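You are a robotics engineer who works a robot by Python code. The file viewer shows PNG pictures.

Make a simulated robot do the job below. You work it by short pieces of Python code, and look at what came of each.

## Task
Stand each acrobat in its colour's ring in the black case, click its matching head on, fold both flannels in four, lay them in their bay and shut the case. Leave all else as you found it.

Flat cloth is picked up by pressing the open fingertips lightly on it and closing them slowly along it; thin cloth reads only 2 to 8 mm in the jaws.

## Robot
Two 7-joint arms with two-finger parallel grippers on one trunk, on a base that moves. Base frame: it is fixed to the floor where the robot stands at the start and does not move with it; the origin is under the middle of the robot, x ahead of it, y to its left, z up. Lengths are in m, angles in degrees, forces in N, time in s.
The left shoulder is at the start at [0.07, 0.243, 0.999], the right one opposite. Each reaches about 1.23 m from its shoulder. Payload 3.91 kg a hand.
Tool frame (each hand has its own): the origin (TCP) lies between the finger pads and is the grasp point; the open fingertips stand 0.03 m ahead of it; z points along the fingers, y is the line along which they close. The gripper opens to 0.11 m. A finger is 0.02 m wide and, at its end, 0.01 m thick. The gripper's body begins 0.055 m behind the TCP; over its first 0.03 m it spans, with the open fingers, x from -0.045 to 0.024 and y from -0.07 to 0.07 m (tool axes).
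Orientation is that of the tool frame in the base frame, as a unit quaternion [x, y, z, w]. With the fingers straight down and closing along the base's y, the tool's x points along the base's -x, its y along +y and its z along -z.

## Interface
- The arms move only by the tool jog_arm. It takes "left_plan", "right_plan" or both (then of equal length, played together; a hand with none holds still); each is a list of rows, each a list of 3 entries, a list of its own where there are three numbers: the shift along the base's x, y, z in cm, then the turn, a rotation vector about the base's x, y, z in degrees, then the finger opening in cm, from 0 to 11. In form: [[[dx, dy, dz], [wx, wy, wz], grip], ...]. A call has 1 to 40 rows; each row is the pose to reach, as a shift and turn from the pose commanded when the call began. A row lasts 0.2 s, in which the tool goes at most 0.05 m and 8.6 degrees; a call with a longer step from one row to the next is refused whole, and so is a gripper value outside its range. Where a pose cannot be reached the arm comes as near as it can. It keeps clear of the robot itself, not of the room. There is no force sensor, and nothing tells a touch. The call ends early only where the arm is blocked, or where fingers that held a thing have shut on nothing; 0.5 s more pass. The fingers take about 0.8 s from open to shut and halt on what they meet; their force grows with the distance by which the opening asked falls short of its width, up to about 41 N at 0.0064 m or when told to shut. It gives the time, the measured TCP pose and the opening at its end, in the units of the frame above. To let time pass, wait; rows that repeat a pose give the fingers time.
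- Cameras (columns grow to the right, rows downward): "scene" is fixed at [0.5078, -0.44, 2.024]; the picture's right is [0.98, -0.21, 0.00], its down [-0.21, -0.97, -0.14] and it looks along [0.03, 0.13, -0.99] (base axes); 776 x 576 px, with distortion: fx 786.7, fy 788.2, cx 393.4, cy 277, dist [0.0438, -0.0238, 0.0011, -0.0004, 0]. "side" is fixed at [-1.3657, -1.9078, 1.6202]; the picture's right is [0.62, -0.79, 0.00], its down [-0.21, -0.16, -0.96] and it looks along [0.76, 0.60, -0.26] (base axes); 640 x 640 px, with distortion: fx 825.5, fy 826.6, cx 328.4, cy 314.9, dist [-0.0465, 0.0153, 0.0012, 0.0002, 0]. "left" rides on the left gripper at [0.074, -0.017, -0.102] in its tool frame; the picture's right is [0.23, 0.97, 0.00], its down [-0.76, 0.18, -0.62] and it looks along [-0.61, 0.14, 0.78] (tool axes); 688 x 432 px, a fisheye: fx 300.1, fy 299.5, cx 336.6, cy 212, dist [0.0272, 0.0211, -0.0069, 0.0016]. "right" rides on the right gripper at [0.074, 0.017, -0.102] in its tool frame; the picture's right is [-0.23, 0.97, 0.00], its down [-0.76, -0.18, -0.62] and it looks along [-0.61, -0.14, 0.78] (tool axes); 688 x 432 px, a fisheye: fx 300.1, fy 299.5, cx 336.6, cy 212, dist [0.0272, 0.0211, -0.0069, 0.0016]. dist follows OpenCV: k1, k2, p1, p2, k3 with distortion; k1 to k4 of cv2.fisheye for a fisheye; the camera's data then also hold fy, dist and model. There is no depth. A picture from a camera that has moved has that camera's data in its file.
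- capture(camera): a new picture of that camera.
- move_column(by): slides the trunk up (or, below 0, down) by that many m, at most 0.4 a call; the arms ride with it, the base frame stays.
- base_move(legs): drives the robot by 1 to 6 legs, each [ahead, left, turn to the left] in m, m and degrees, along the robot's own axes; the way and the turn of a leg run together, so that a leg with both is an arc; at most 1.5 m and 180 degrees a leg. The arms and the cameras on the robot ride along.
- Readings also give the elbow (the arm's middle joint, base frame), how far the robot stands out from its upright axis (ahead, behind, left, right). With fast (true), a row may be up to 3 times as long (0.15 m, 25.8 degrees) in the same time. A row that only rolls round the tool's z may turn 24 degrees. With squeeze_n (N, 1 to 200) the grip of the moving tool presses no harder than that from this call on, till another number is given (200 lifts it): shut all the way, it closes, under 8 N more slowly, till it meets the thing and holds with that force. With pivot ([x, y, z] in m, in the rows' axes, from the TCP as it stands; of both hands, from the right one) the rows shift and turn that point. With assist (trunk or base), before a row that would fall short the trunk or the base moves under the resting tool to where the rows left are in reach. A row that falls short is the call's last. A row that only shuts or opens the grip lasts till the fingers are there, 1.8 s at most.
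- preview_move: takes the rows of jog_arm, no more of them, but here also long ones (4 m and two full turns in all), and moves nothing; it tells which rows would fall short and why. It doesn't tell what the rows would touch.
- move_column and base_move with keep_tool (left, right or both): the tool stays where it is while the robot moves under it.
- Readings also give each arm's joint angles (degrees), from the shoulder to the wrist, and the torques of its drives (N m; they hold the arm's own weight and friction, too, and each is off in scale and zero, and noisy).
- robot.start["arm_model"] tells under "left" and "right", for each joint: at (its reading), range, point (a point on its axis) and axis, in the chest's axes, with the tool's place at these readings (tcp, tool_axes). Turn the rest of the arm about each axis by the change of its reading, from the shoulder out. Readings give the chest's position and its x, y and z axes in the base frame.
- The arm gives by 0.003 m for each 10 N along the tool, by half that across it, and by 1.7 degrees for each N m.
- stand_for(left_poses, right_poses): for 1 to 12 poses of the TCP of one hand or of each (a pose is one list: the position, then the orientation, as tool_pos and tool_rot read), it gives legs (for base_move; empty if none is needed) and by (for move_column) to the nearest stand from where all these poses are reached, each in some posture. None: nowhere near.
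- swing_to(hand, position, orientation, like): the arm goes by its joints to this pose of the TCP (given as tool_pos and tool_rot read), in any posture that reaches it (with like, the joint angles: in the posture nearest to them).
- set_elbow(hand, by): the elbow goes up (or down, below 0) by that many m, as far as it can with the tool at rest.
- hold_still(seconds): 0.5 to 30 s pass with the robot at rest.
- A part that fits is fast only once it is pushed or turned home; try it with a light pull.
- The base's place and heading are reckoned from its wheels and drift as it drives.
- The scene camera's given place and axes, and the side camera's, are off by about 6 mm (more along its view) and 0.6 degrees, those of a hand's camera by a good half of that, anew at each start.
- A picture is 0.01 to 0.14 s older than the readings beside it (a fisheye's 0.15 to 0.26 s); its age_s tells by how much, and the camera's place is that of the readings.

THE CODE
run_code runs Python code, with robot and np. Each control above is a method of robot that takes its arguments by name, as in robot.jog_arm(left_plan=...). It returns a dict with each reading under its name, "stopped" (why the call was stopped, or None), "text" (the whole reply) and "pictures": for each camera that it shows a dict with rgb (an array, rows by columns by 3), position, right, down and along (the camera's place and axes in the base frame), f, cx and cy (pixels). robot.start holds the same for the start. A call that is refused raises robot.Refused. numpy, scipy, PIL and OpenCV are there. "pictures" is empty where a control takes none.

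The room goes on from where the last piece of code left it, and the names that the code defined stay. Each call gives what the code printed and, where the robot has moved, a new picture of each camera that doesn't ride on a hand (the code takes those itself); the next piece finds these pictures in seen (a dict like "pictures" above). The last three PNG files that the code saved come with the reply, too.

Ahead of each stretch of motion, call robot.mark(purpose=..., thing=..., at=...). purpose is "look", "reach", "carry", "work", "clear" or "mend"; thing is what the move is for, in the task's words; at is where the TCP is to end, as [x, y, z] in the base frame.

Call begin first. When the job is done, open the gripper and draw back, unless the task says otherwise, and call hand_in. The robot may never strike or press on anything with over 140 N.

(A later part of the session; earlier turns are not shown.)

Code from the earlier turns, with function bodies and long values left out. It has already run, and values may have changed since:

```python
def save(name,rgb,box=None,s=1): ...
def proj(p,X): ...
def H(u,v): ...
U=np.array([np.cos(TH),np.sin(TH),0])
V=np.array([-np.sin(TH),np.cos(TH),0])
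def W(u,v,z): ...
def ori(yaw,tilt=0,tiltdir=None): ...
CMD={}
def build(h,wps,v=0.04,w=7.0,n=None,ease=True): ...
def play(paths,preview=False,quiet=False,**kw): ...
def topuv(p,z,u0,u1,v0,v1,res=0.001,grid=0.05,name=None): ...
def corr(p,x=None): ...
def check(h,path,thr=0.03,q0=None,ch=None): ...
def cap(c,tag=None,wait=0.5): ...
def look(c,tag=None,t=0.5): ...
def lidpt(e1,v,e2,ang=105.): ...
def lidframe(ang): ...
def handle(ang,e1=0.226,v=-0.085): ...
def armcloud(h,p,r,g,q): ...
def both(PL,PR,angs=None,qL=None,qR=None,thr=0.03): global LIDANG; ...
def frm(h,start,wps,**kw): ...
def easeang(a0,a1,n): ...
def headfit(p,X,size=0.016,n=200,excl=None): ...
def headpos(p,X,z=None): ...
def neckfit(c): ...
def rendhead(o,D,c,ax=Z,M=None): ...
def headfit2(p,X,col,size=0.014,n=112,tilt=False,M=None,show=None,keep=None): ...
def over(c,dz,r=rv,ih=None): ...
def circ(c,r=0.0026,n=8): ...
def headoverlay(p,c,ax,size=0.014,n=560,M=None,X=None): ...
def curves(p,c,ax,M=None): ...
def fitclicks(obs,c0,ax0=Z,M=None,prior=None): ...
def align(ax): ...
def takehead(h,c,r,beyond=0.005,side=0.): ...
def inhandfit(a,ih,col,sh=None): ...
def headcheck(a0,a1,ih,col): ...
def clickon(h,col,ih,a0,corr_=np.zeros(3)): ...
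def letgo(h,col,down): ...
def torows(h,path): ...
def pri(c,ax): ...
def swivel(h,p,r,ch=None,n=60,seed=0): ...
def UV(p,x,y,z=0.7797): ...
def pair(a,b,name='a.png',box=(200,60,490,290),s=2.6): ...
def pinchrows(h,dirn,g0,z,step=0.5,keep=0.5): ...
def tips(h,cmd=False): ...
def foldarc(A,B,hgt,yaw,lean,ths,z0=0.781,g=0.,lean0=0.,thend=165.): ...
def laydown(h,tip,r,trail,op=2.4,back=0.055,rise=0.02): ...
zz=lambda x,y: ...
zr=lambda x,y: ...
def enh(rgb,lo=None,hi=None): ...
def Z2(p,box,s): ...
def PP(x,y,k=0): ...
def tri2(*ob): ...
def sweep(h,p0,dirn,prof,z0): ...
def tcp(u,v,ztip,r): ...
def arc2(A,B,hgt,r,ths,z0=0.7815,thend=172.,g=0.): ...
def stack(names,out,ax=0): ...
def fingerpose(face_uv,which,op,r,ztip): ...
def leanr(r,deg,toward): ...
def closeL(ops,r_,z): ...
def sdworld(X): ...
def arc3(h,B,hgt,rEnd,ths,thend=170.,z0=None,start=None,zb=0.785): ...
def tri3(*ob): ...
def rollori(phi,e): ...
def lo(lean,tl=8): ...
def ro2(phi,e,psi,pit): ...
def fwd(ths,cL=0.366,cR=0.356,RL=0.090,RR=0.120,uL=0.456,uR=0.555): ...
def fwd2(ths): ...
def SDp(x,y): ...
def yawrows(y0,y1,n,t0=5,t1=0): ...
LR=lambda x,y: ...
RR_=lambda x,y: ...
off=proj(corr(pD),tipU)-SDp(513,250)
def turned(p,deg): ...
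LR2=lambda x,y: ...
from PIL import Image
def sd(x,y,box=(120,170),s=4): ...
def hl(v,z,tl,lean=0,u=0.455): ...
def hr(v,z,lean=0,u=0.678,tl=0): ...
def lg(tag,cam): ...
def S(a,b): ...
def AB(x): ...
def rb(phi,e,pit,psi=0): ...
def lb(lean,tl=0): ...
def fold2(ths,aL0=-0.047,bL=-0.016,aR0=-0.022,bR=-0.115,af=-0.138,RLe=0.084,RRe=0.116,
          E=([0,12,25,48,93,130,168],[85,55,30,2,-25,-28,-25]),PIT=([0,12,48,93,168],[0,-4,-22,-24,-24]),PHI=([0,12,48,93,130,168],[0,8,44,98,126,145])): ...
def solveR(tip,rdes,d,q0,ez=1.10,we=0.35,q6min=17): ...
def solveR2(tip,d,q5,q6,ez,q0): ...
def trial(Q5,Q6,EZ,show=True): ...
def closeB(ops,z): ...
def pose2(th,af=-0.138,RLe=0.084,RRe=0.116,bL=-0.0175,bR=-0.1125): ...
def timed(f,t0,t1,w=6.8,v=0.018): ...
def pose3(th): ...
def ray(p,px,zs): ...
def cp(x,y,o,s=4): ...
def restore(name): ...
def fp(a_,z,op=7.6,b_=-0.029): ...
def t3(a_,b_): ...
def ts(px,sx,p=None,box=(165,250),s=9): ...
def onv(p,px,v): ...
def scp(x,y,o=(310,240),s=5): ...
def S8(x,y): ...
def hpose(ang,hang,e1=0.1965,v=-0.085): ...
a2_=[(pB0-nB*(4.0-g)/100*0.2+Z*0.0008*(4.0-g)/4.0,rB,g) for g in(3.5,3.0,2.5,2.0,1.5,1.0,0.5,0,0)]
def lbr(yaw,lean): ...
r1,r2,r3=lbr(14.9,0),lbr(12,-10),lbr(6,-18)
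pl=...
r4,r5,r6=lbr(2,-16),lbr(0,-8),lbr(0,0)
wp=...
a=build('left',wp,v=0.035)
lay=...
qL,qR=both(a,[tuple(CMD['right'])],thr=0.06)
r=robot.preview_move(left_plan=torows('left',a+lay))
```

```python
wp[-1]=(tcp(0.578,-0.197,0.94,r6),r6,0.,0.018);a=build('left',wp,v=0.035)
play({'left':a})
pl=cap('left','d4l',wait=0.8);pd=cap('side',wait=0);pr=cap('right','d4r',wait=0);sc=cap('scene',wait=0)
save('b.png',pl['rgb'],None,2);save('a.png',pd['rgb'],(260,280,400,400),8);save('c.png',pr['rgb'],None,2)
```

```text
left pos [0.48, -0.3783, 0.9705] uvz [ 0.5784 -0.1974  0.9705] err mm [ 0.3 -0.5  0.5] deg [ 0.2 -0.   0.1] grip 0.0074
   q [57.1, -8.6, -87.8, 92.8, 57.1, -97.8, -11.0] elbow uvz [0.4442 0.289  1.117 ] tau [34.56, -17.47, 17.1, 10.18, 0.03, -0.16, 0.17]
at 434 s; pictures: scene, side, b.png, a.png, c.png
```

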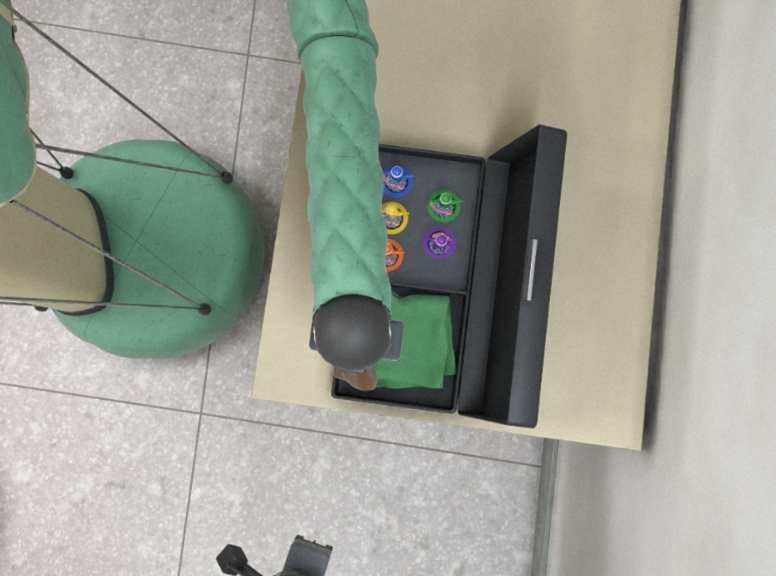

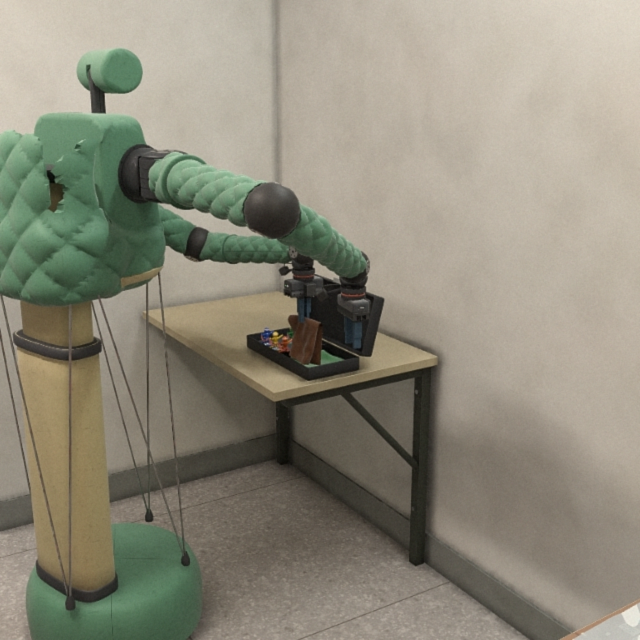

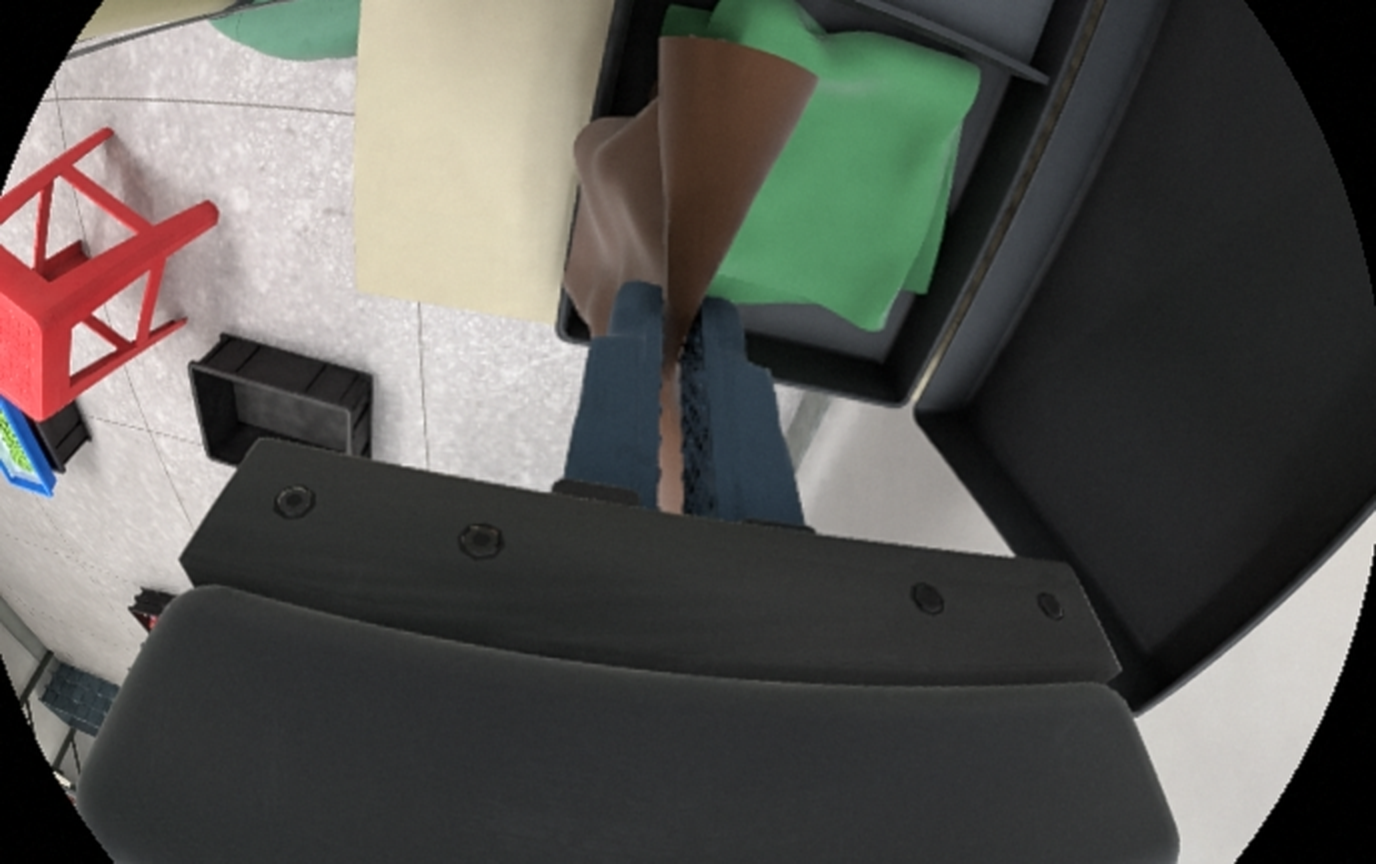

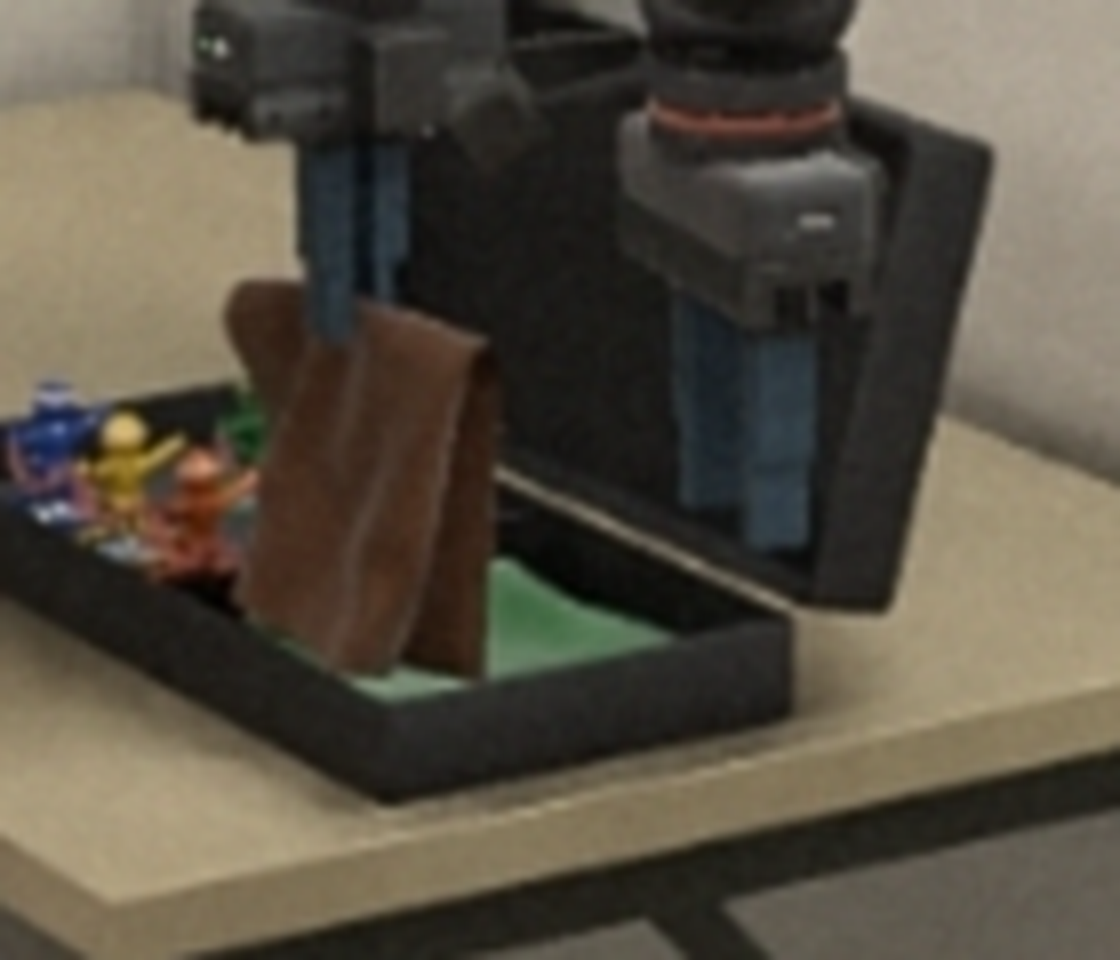

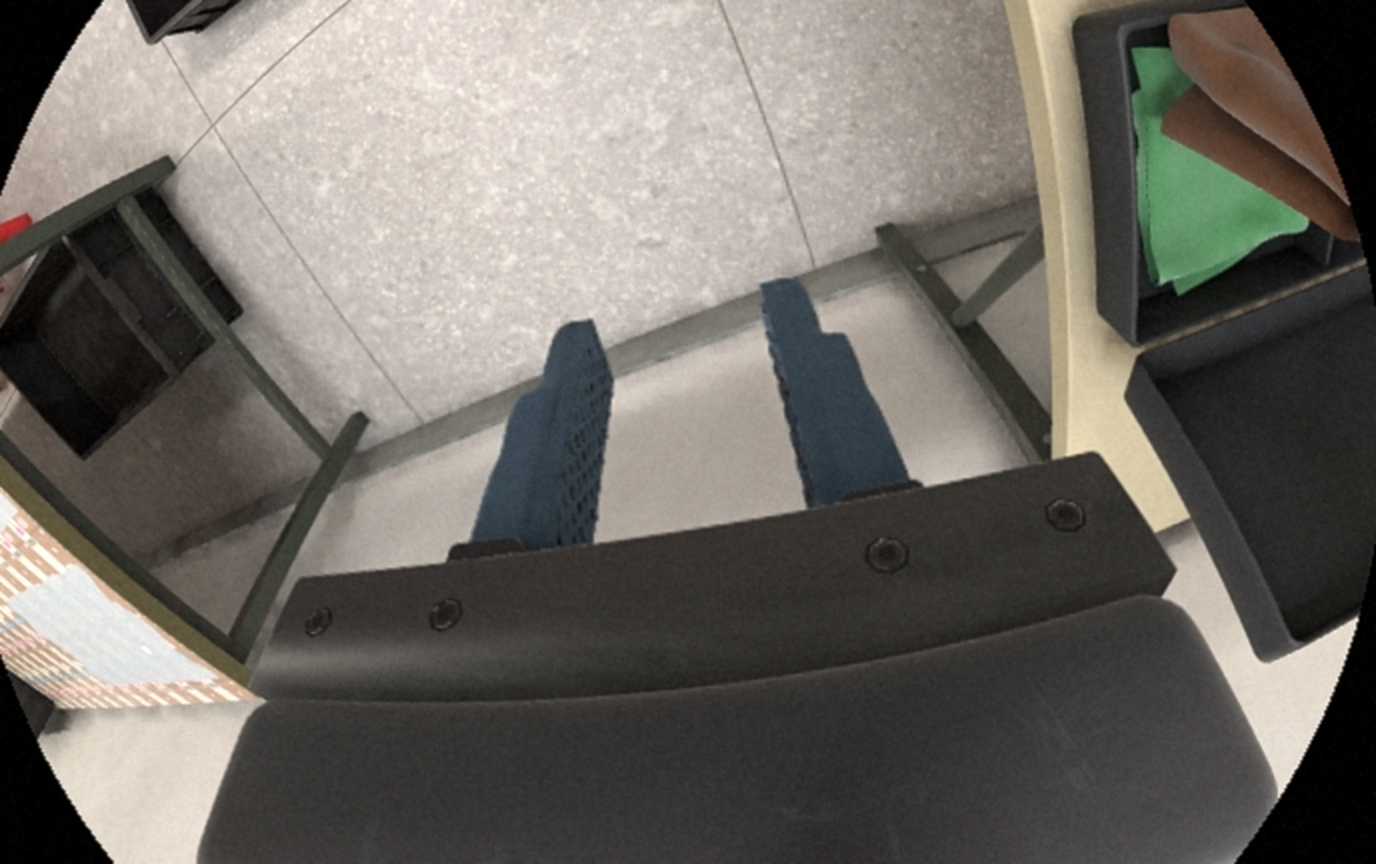

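```python
def S8b(x,y): return sd(x,y,(260,280),8)+off
print('bottom-half crease corner',tri2((pr,H(1162,130)),(pd,S8b(483,678))))
print('top-half crease corner',tri2((pr,H(1172,22)),(pd,S8b(360,672))),tri2((pl,H(566,285)),(pd,S8b(345,670))))
print('top bulge',tri2((pl,H(575,150)),(pd,S8b(240,612))))
print('spine open end',tri2((pl,H(817,75)),(pd,S8b(265,283))),tri2((pl,H(660,40)),(pd,S8b(225,325))))
print('spine crease end',tri2((sc,(372,389)),(pd,S8b(488,342))))
save('a.png',sc['rgb'],(300,280,470,420),7)
```

```text
bottom-half crease corner (array([ 0.6019, -0.2528,  0.8148]), np.float64(1.3))
top-half crease corner (array([ 0.5451, -0.2542,  0.8289]), np.float64(2.8)) (array([ 0.5432, -0.2497,  0.8274]), np.float64(1.2))
top bulge (array([ 0.5369, -0.1855,  0.8336]), np.float64(0.1))
spine open end (array([ 0.5889, -0.128 ,  0.9432]), np.float64(9.4)) (array([ 0.5615, -0.1326,  0.9303]), np.float64(1.2))
spine crease end (array([ 0.6027, -0.2596,  0.9478]), np.float64(0.4))
at 434 s; pictures: a.png
```

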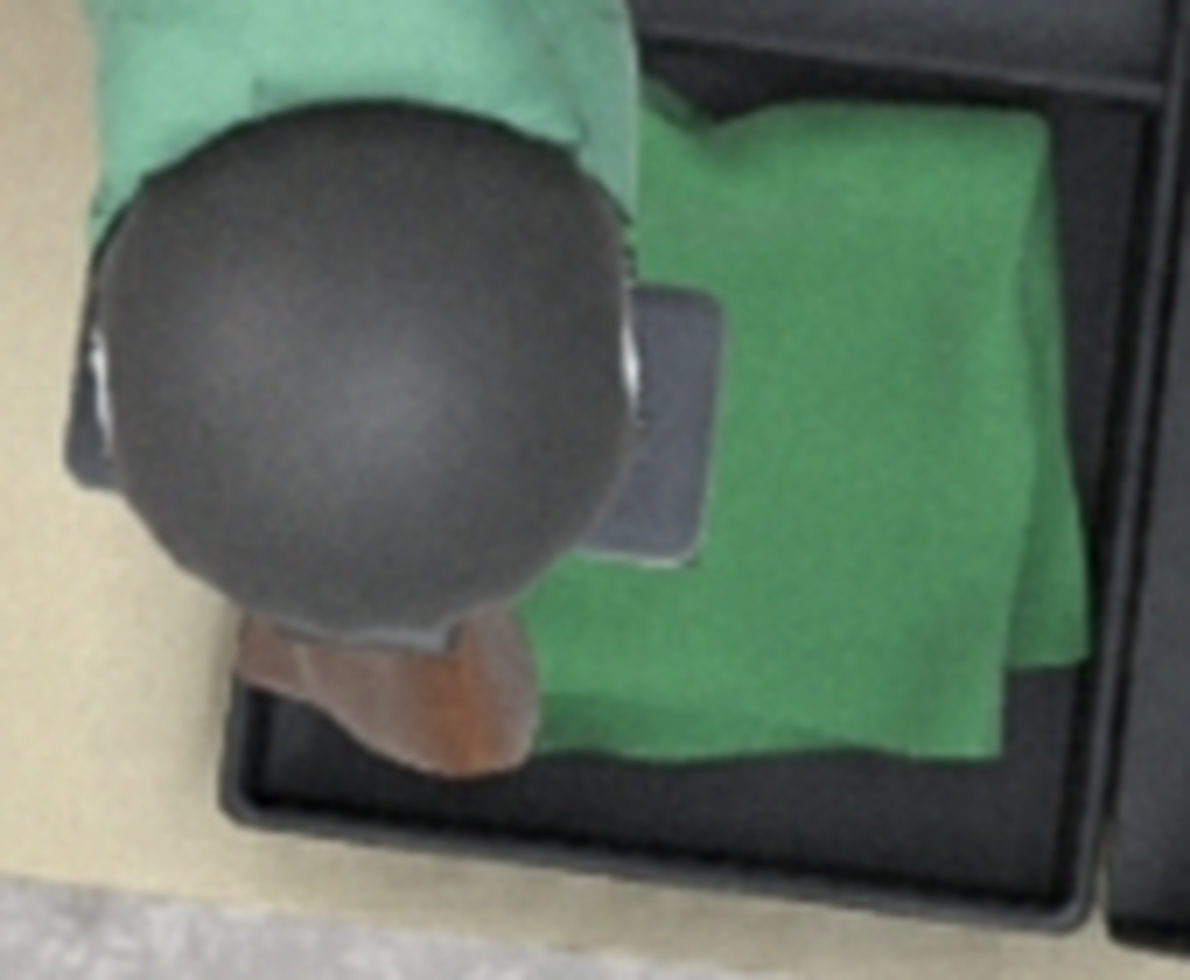

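```python
prof=[(0.576,0.939,4),(0.571,0.936,10),(0.567,0.931,15),(0.566,0.924,17),(0.570,0.917,17),(0.580,0.909,17),(0.594,0.898,16),(0.609,0.885,14),(0.624,0.871,12),(0.639,0.857,10),(0.653,0.844,8),(0.663,0.835,6),(0.667,0.831,5)]
lay=[(tcp(u,-0.196,z,lbr(0,l)),lbr(0,l),0.) for u,z,l in prof]
both(lay,[tuple(CMD['right'])],thr=0.05)
r=robot.preview_move(left_plan=torows('left',lay));print(r['text'])
if 'every row' in r['text']:
    play({'left':lay})
    pl=cap('left','d5l',wait=0.8);pd=cap('side',wait=0);pr=cap('right','d5r',wait=0);sc=cap('scene',wait=0)
    save('b.png',pl['rgb'],None,2);save('a.png',pd['rgb'],(260,300,400,400),8)
    topuv(corr(pl),0.805,0.50,0.75,-0.30,-0.08,res=0.0003,grid=0.02,name='c.png');topuv(corr(sc),0.805,0.50,0.75,-0.30,-0.08,res=0.0003,grid=0.02,name='d.png');stack(['c.png','d.png'],'e.png',1)
```

```text
13 rows ik err 0.0001 [ 54. -13. -89.  69.  59. -89. -27.] [  91.  110. -121.  125. -109.   67. -131.] elbows [0.4388 0.2359 1.1042] [ 0.1707 -0.752   1.3779] {'l:fing/case': (0.043, 12), 'l:body/lid': (0.04, 12), 'l:wrist/lid': (0.046, 12), 'arms': (0.195, 0)}
every row is in reach
left pos [0.567, -0.4072, 0.8613] uvz [ 0.6701 -0.1957  0.8613] err mm [0.5 0.1 0.4] deg [-0.1  0.3  0.3] grip 0.0074
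   q [55.8, -12.8, -90.1, 70.6, 60.5, -87.7, -24.9] elbow uvz [0.4418 0.2478 1.111 ] tau [37.03, -20.15, 15.6, 10.54, -0.12, -0.03, 0.11]
at 438 s; pictures: scene, side, b.png, a.png, e.png
```

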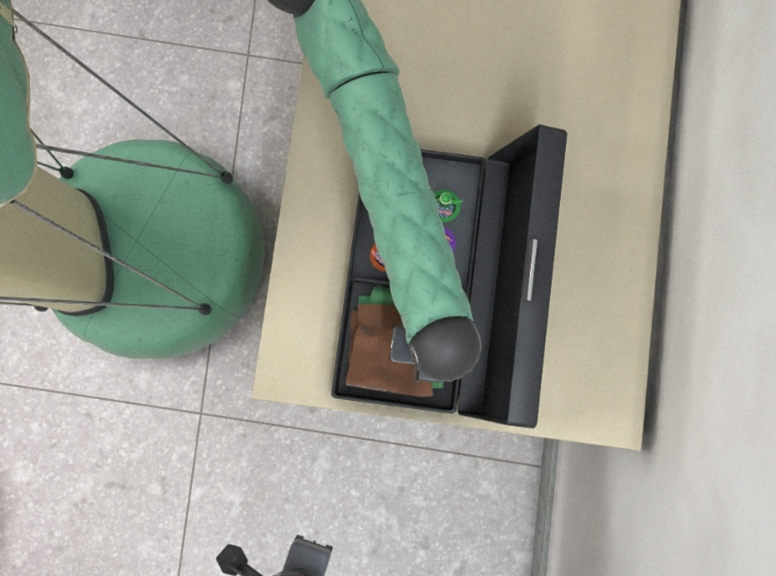

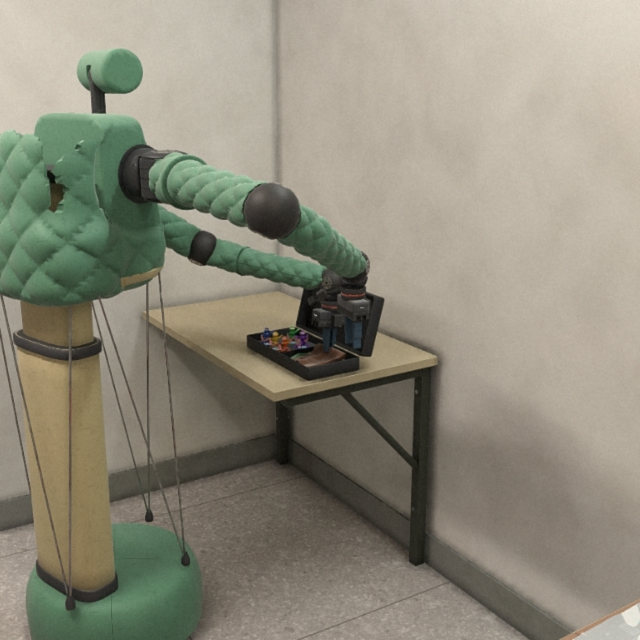

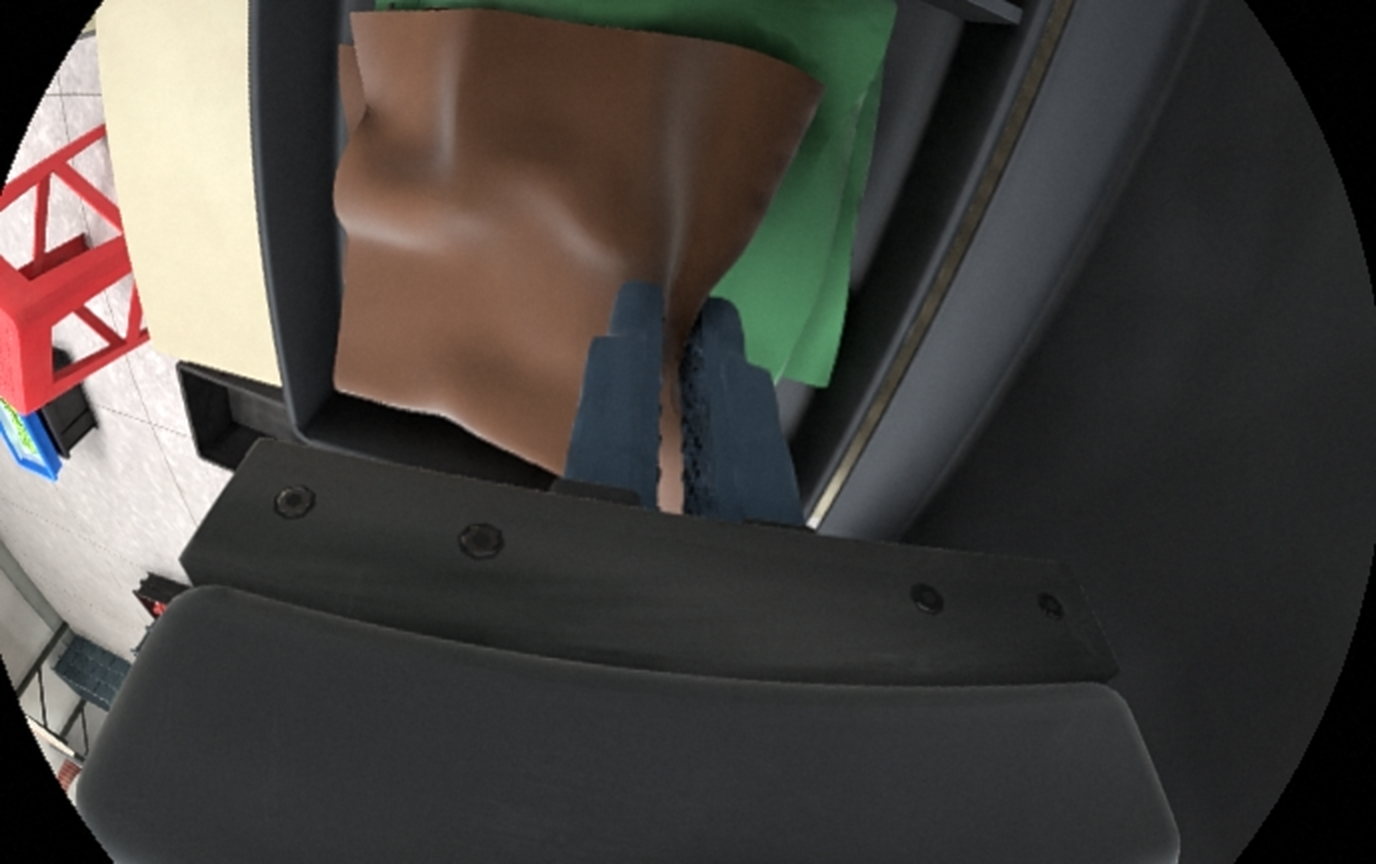

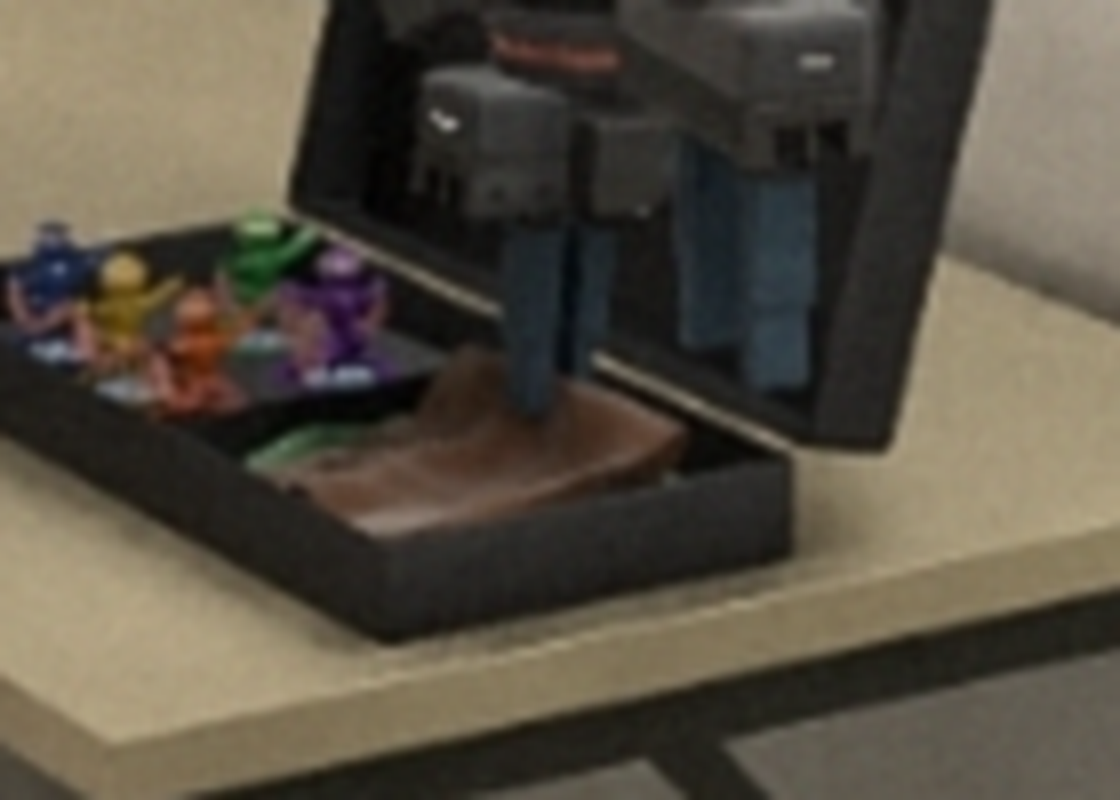

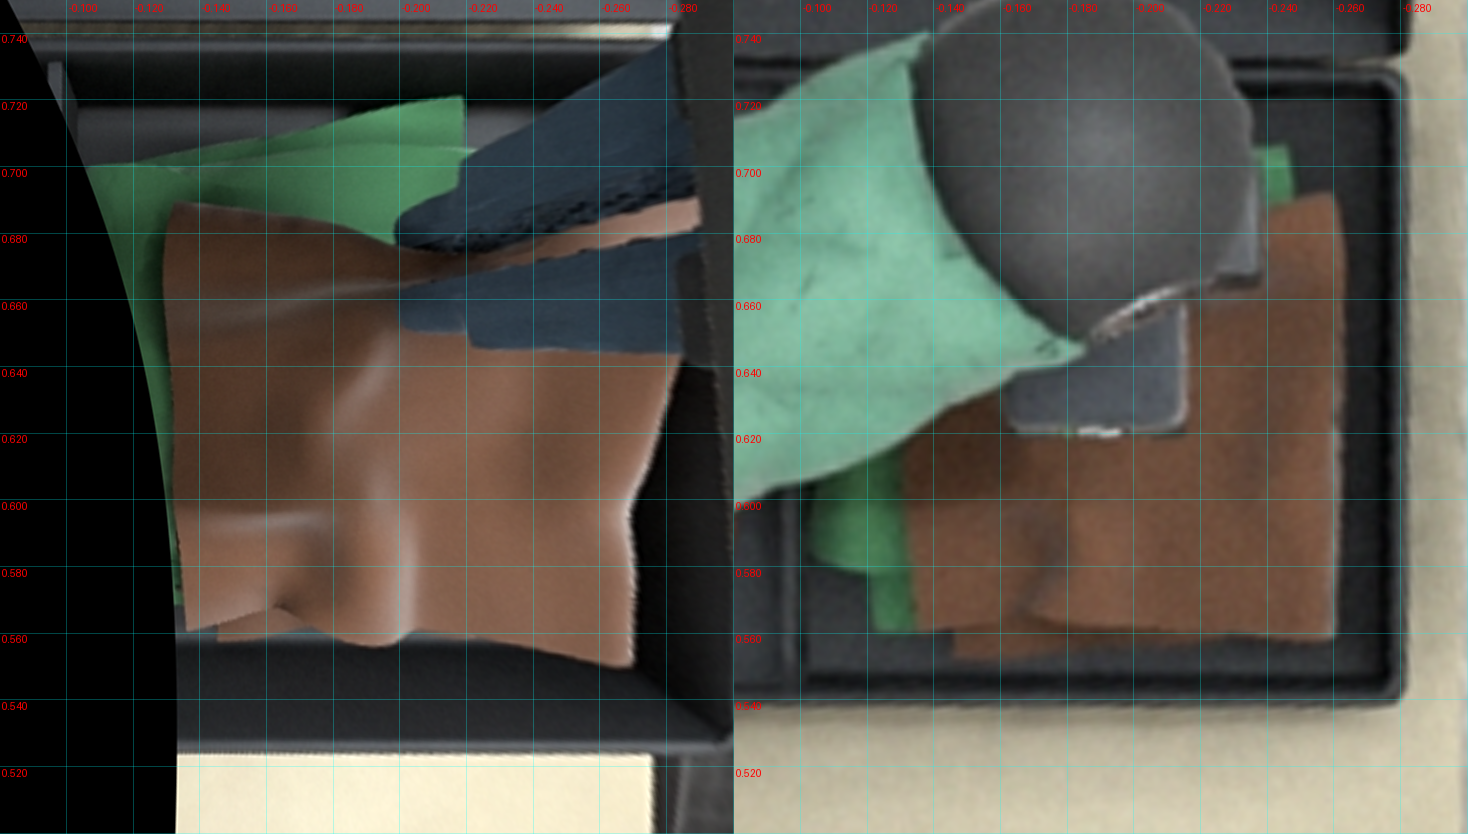

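```python
prof=[(0.671,0.826,4,0),(0.676,0.817,3,0),(0.679,0.811,2,0),(0.680,0.809,2,0),(0.681,0.809,2,1.4),(0.683,0.809,1,2.1),(0.684,0.810,0,2.7),(0.684,0.816,0,2.7),(0.683,0.829,0,2.7),(0.678,0.850,0,2.7),(0.668,0.878,0,2.9),(0.657,0.905,0,3.0),(0.651,0.92,0,3.0)]
dn=[(tcp(u,-0.196,z,lbr(0,l)),lbr(0,l),g) for u,z,l,g in prof]
both(dn,[tuple(CMD['right'])],thr=0.035)
r=robot.preview_move(left_plan=torows('left',dn));print(r['text'])
if 'every row' in r['text']:
    play({'left':dn})
    pl=cap('left','d6l',wait=0.8);pd=cap('side',wait=0);pr=cap('right','d6r',wait=0);sc=cap('scene',wait=0)
    save('b.png',pl['rgb'],None,2);save('a.png',pd['rgb'],(270,320,380,390),11)
    topuv(corr(pl),0.81,0.50,0.75,-0.30,-0.08,res=0.0003,grid=0.02,name='c.png');topuv(corr(sc),0.81,0.50,0.75,-0.30,-0.08,res=0.0003,grid=0.02,name='d.png');stack(['c.png','d.png'],'e.png',1)
```

```text
13 rows ik err 0.0001 [ 60. -11. -88.  81.  60. -92. -19.] [  91.  111. -121.  125. -109.   67. -131.] elbows [0.4613 0.2673 1.1406] [ 0.1705 -0.7522  1.3772] {'l:fing/lid': (0.02, 6), 'l:fing/case': (0.016, 6), 'l:fing/table': (0.03, 4), 'arms': (0.205, 12)}
every row is in reach
left pos [0.549, -0.4008, 0.9503] uvz [ 0.651  -0.1957  0.9503] err mm [0.1 0.3 0.3] deg [-0.2 -0.1  0.2] grip 0.0304
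   q [59.7, -10.5, -88.2, 82.4, 59.0, -92.5, -17.6] elbow uvz [0.4584 0.2759 1.14  ] tau [36.69, -17.86, 17.22, 10.05, 0.02, -0.12, 0.11]
at 445 s; pictures: scene, side, b.png, a.png, e.png
```

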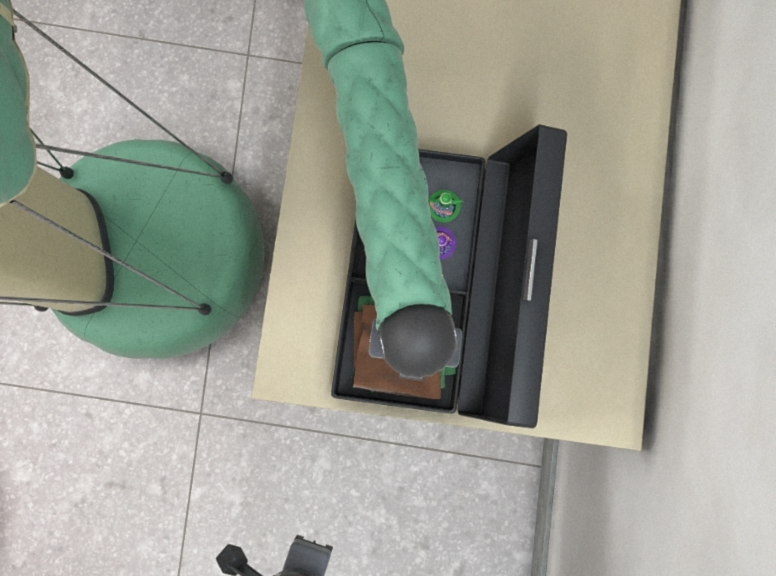

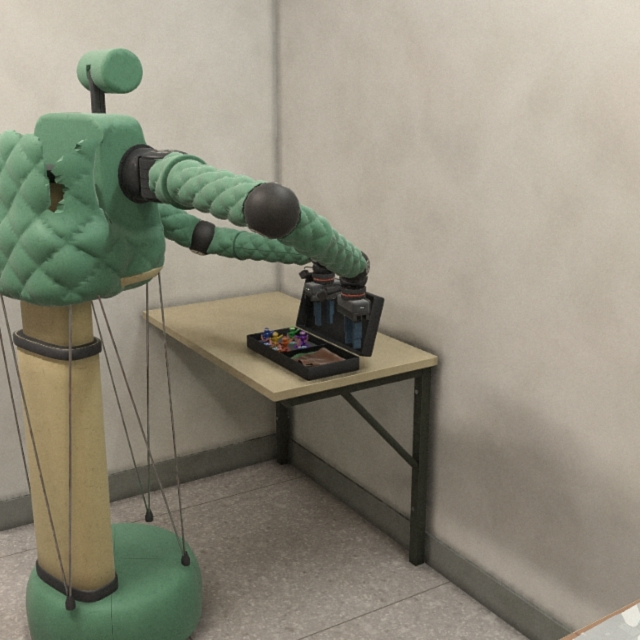

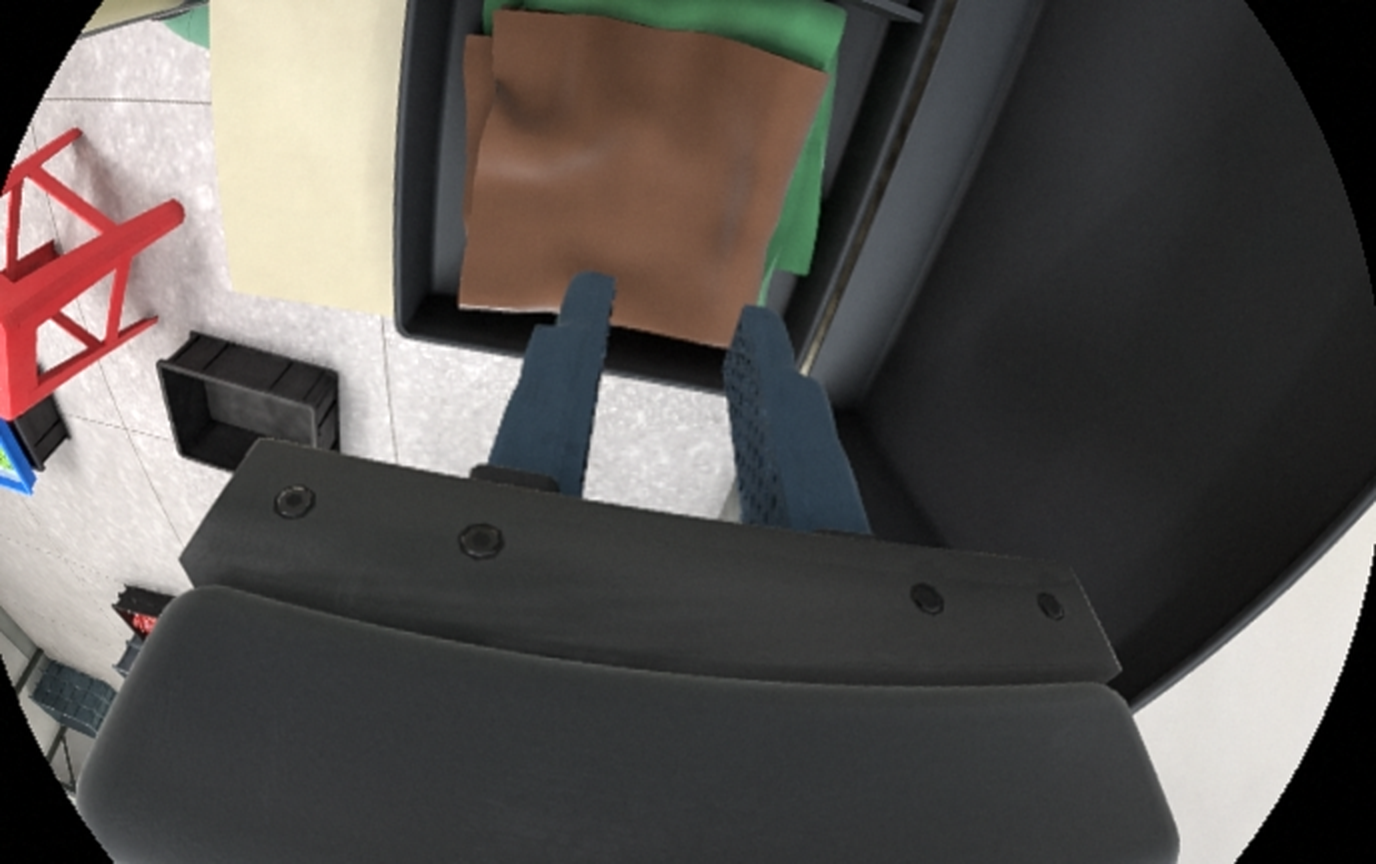

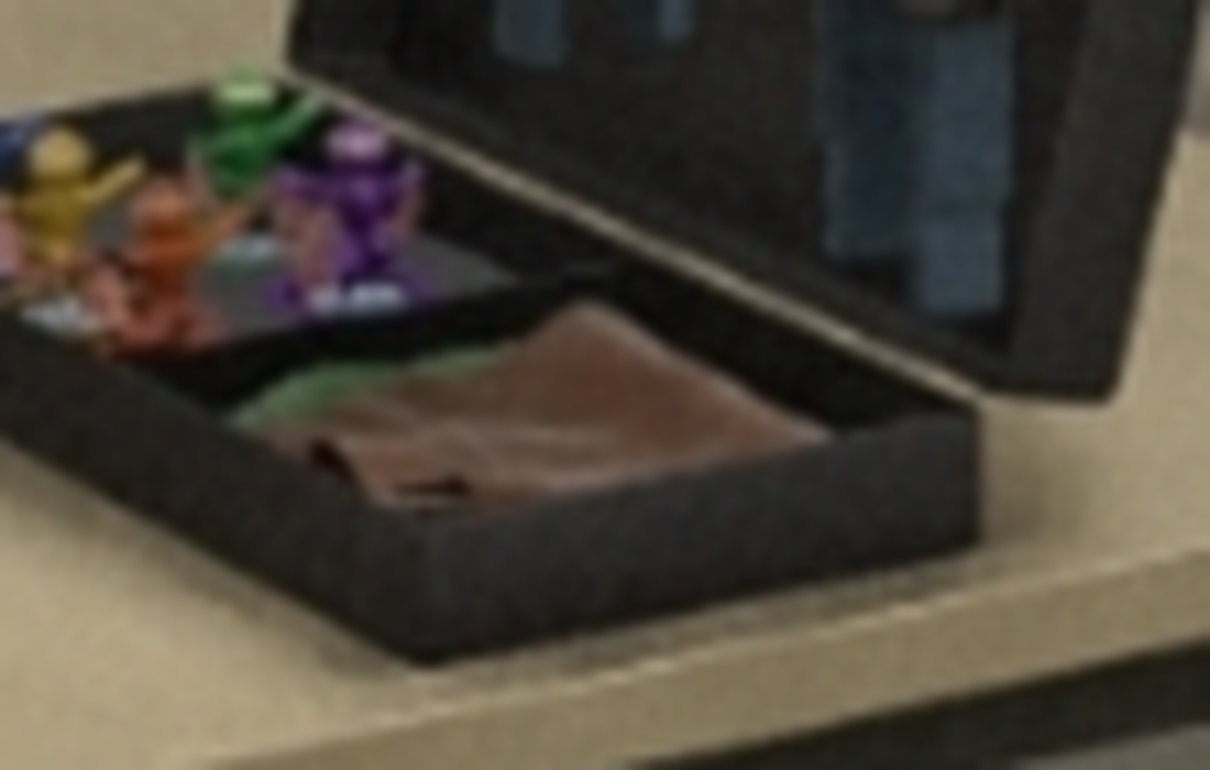

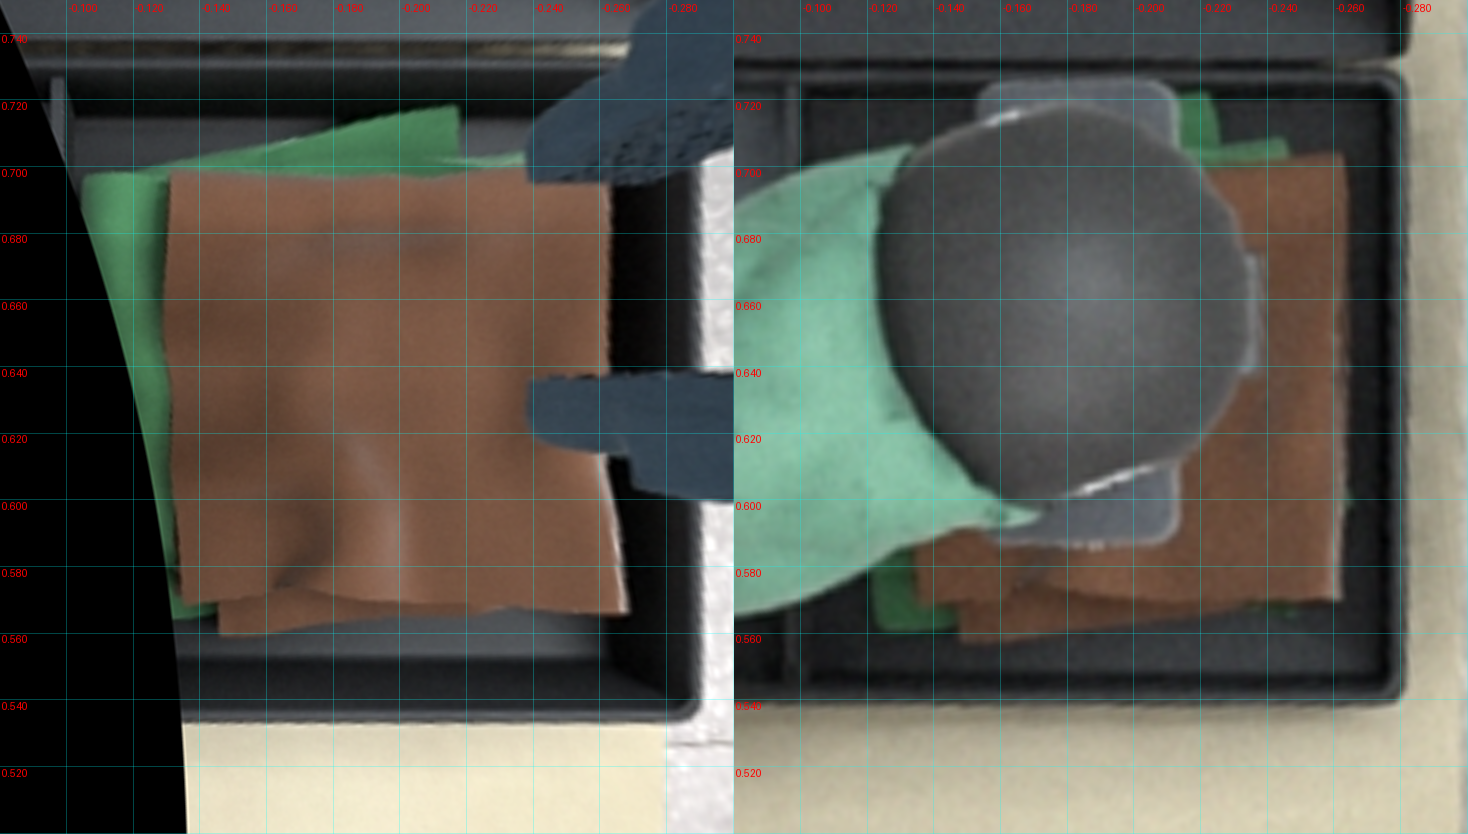

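```python
wL=[(W(0.665,-0.165,1.03),lbr(0,2),3.0),(W(0.735,-0.11,1.098),lbr(0,9),3.0),(*handle(105,0.28),2.6,0.025),(*handle(105,0.252),2.2,0.015)]
a=build('left',wL,v=0.035);both(a,[tuple(CMD['right'])],thr=0.04)
r=robot.preview_move(left_plan=torows('left',a));print(r['text'])
if 'every row' in r['text']:
    robot.mark(purpose='reach',thing='lid of the case',at=[float(x) for x in handle(105,0.226)[0]])
    play({'left':a},squeeze_n=15)
    pl=look('left','e1l');sc=cap('scene',wait=0)
    im=Image.fromarray(pl['rgb']).resize((1376,864),Image.LANCZOS)
    from PIL import ImageDraw
    d=ImageDraw.Draw(im)
    for X in [lidpt(e,v,e2) for e in(.193,.207) for v in(-.042,-.123) for e2 in(.004,.01)]:
        x,y=(np.ravel(proj(corr(pl),X))+0.5)*2-0.5;d.ellipse((x-2,y-2,x+2,y+2),fill='red')
    im.save('b.png');save('a.png',sc['rgb'],(310,120,590,440),3)
```

```text
12 rows ik err 0.0001 [  69.  -12.  -77.   60.   76. -104.  -39.] [  91.  111. -121.  125. -109.   67. -131.] elbows [0.5001 0.2725 1.2292] [ 0.1706 -0.7521  1.3776] {'l:fing/lid': (0.013, 11), 'arms': (0.21, 0)}
every row is in reach
left pos [0.7274, -0.3464, 1.0646] uvz [ 0.8012 -0.0851  1.0646] err mm [ 0.1 -0.2 -0. ] deg [ 0.1  0.3 -0.1] grip 0.0214
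   q [71.5, -10.8, -79.8, 62.2, 79.4, -102.1, -37.2] elbow uvz [0.5018 0.288  1.243 ] tau [46.25, -11.45, 16.78, 7.3, 0.12, -0.12, 0.14]
at 449 s; pictures: scene, side, b.png, a.png
```

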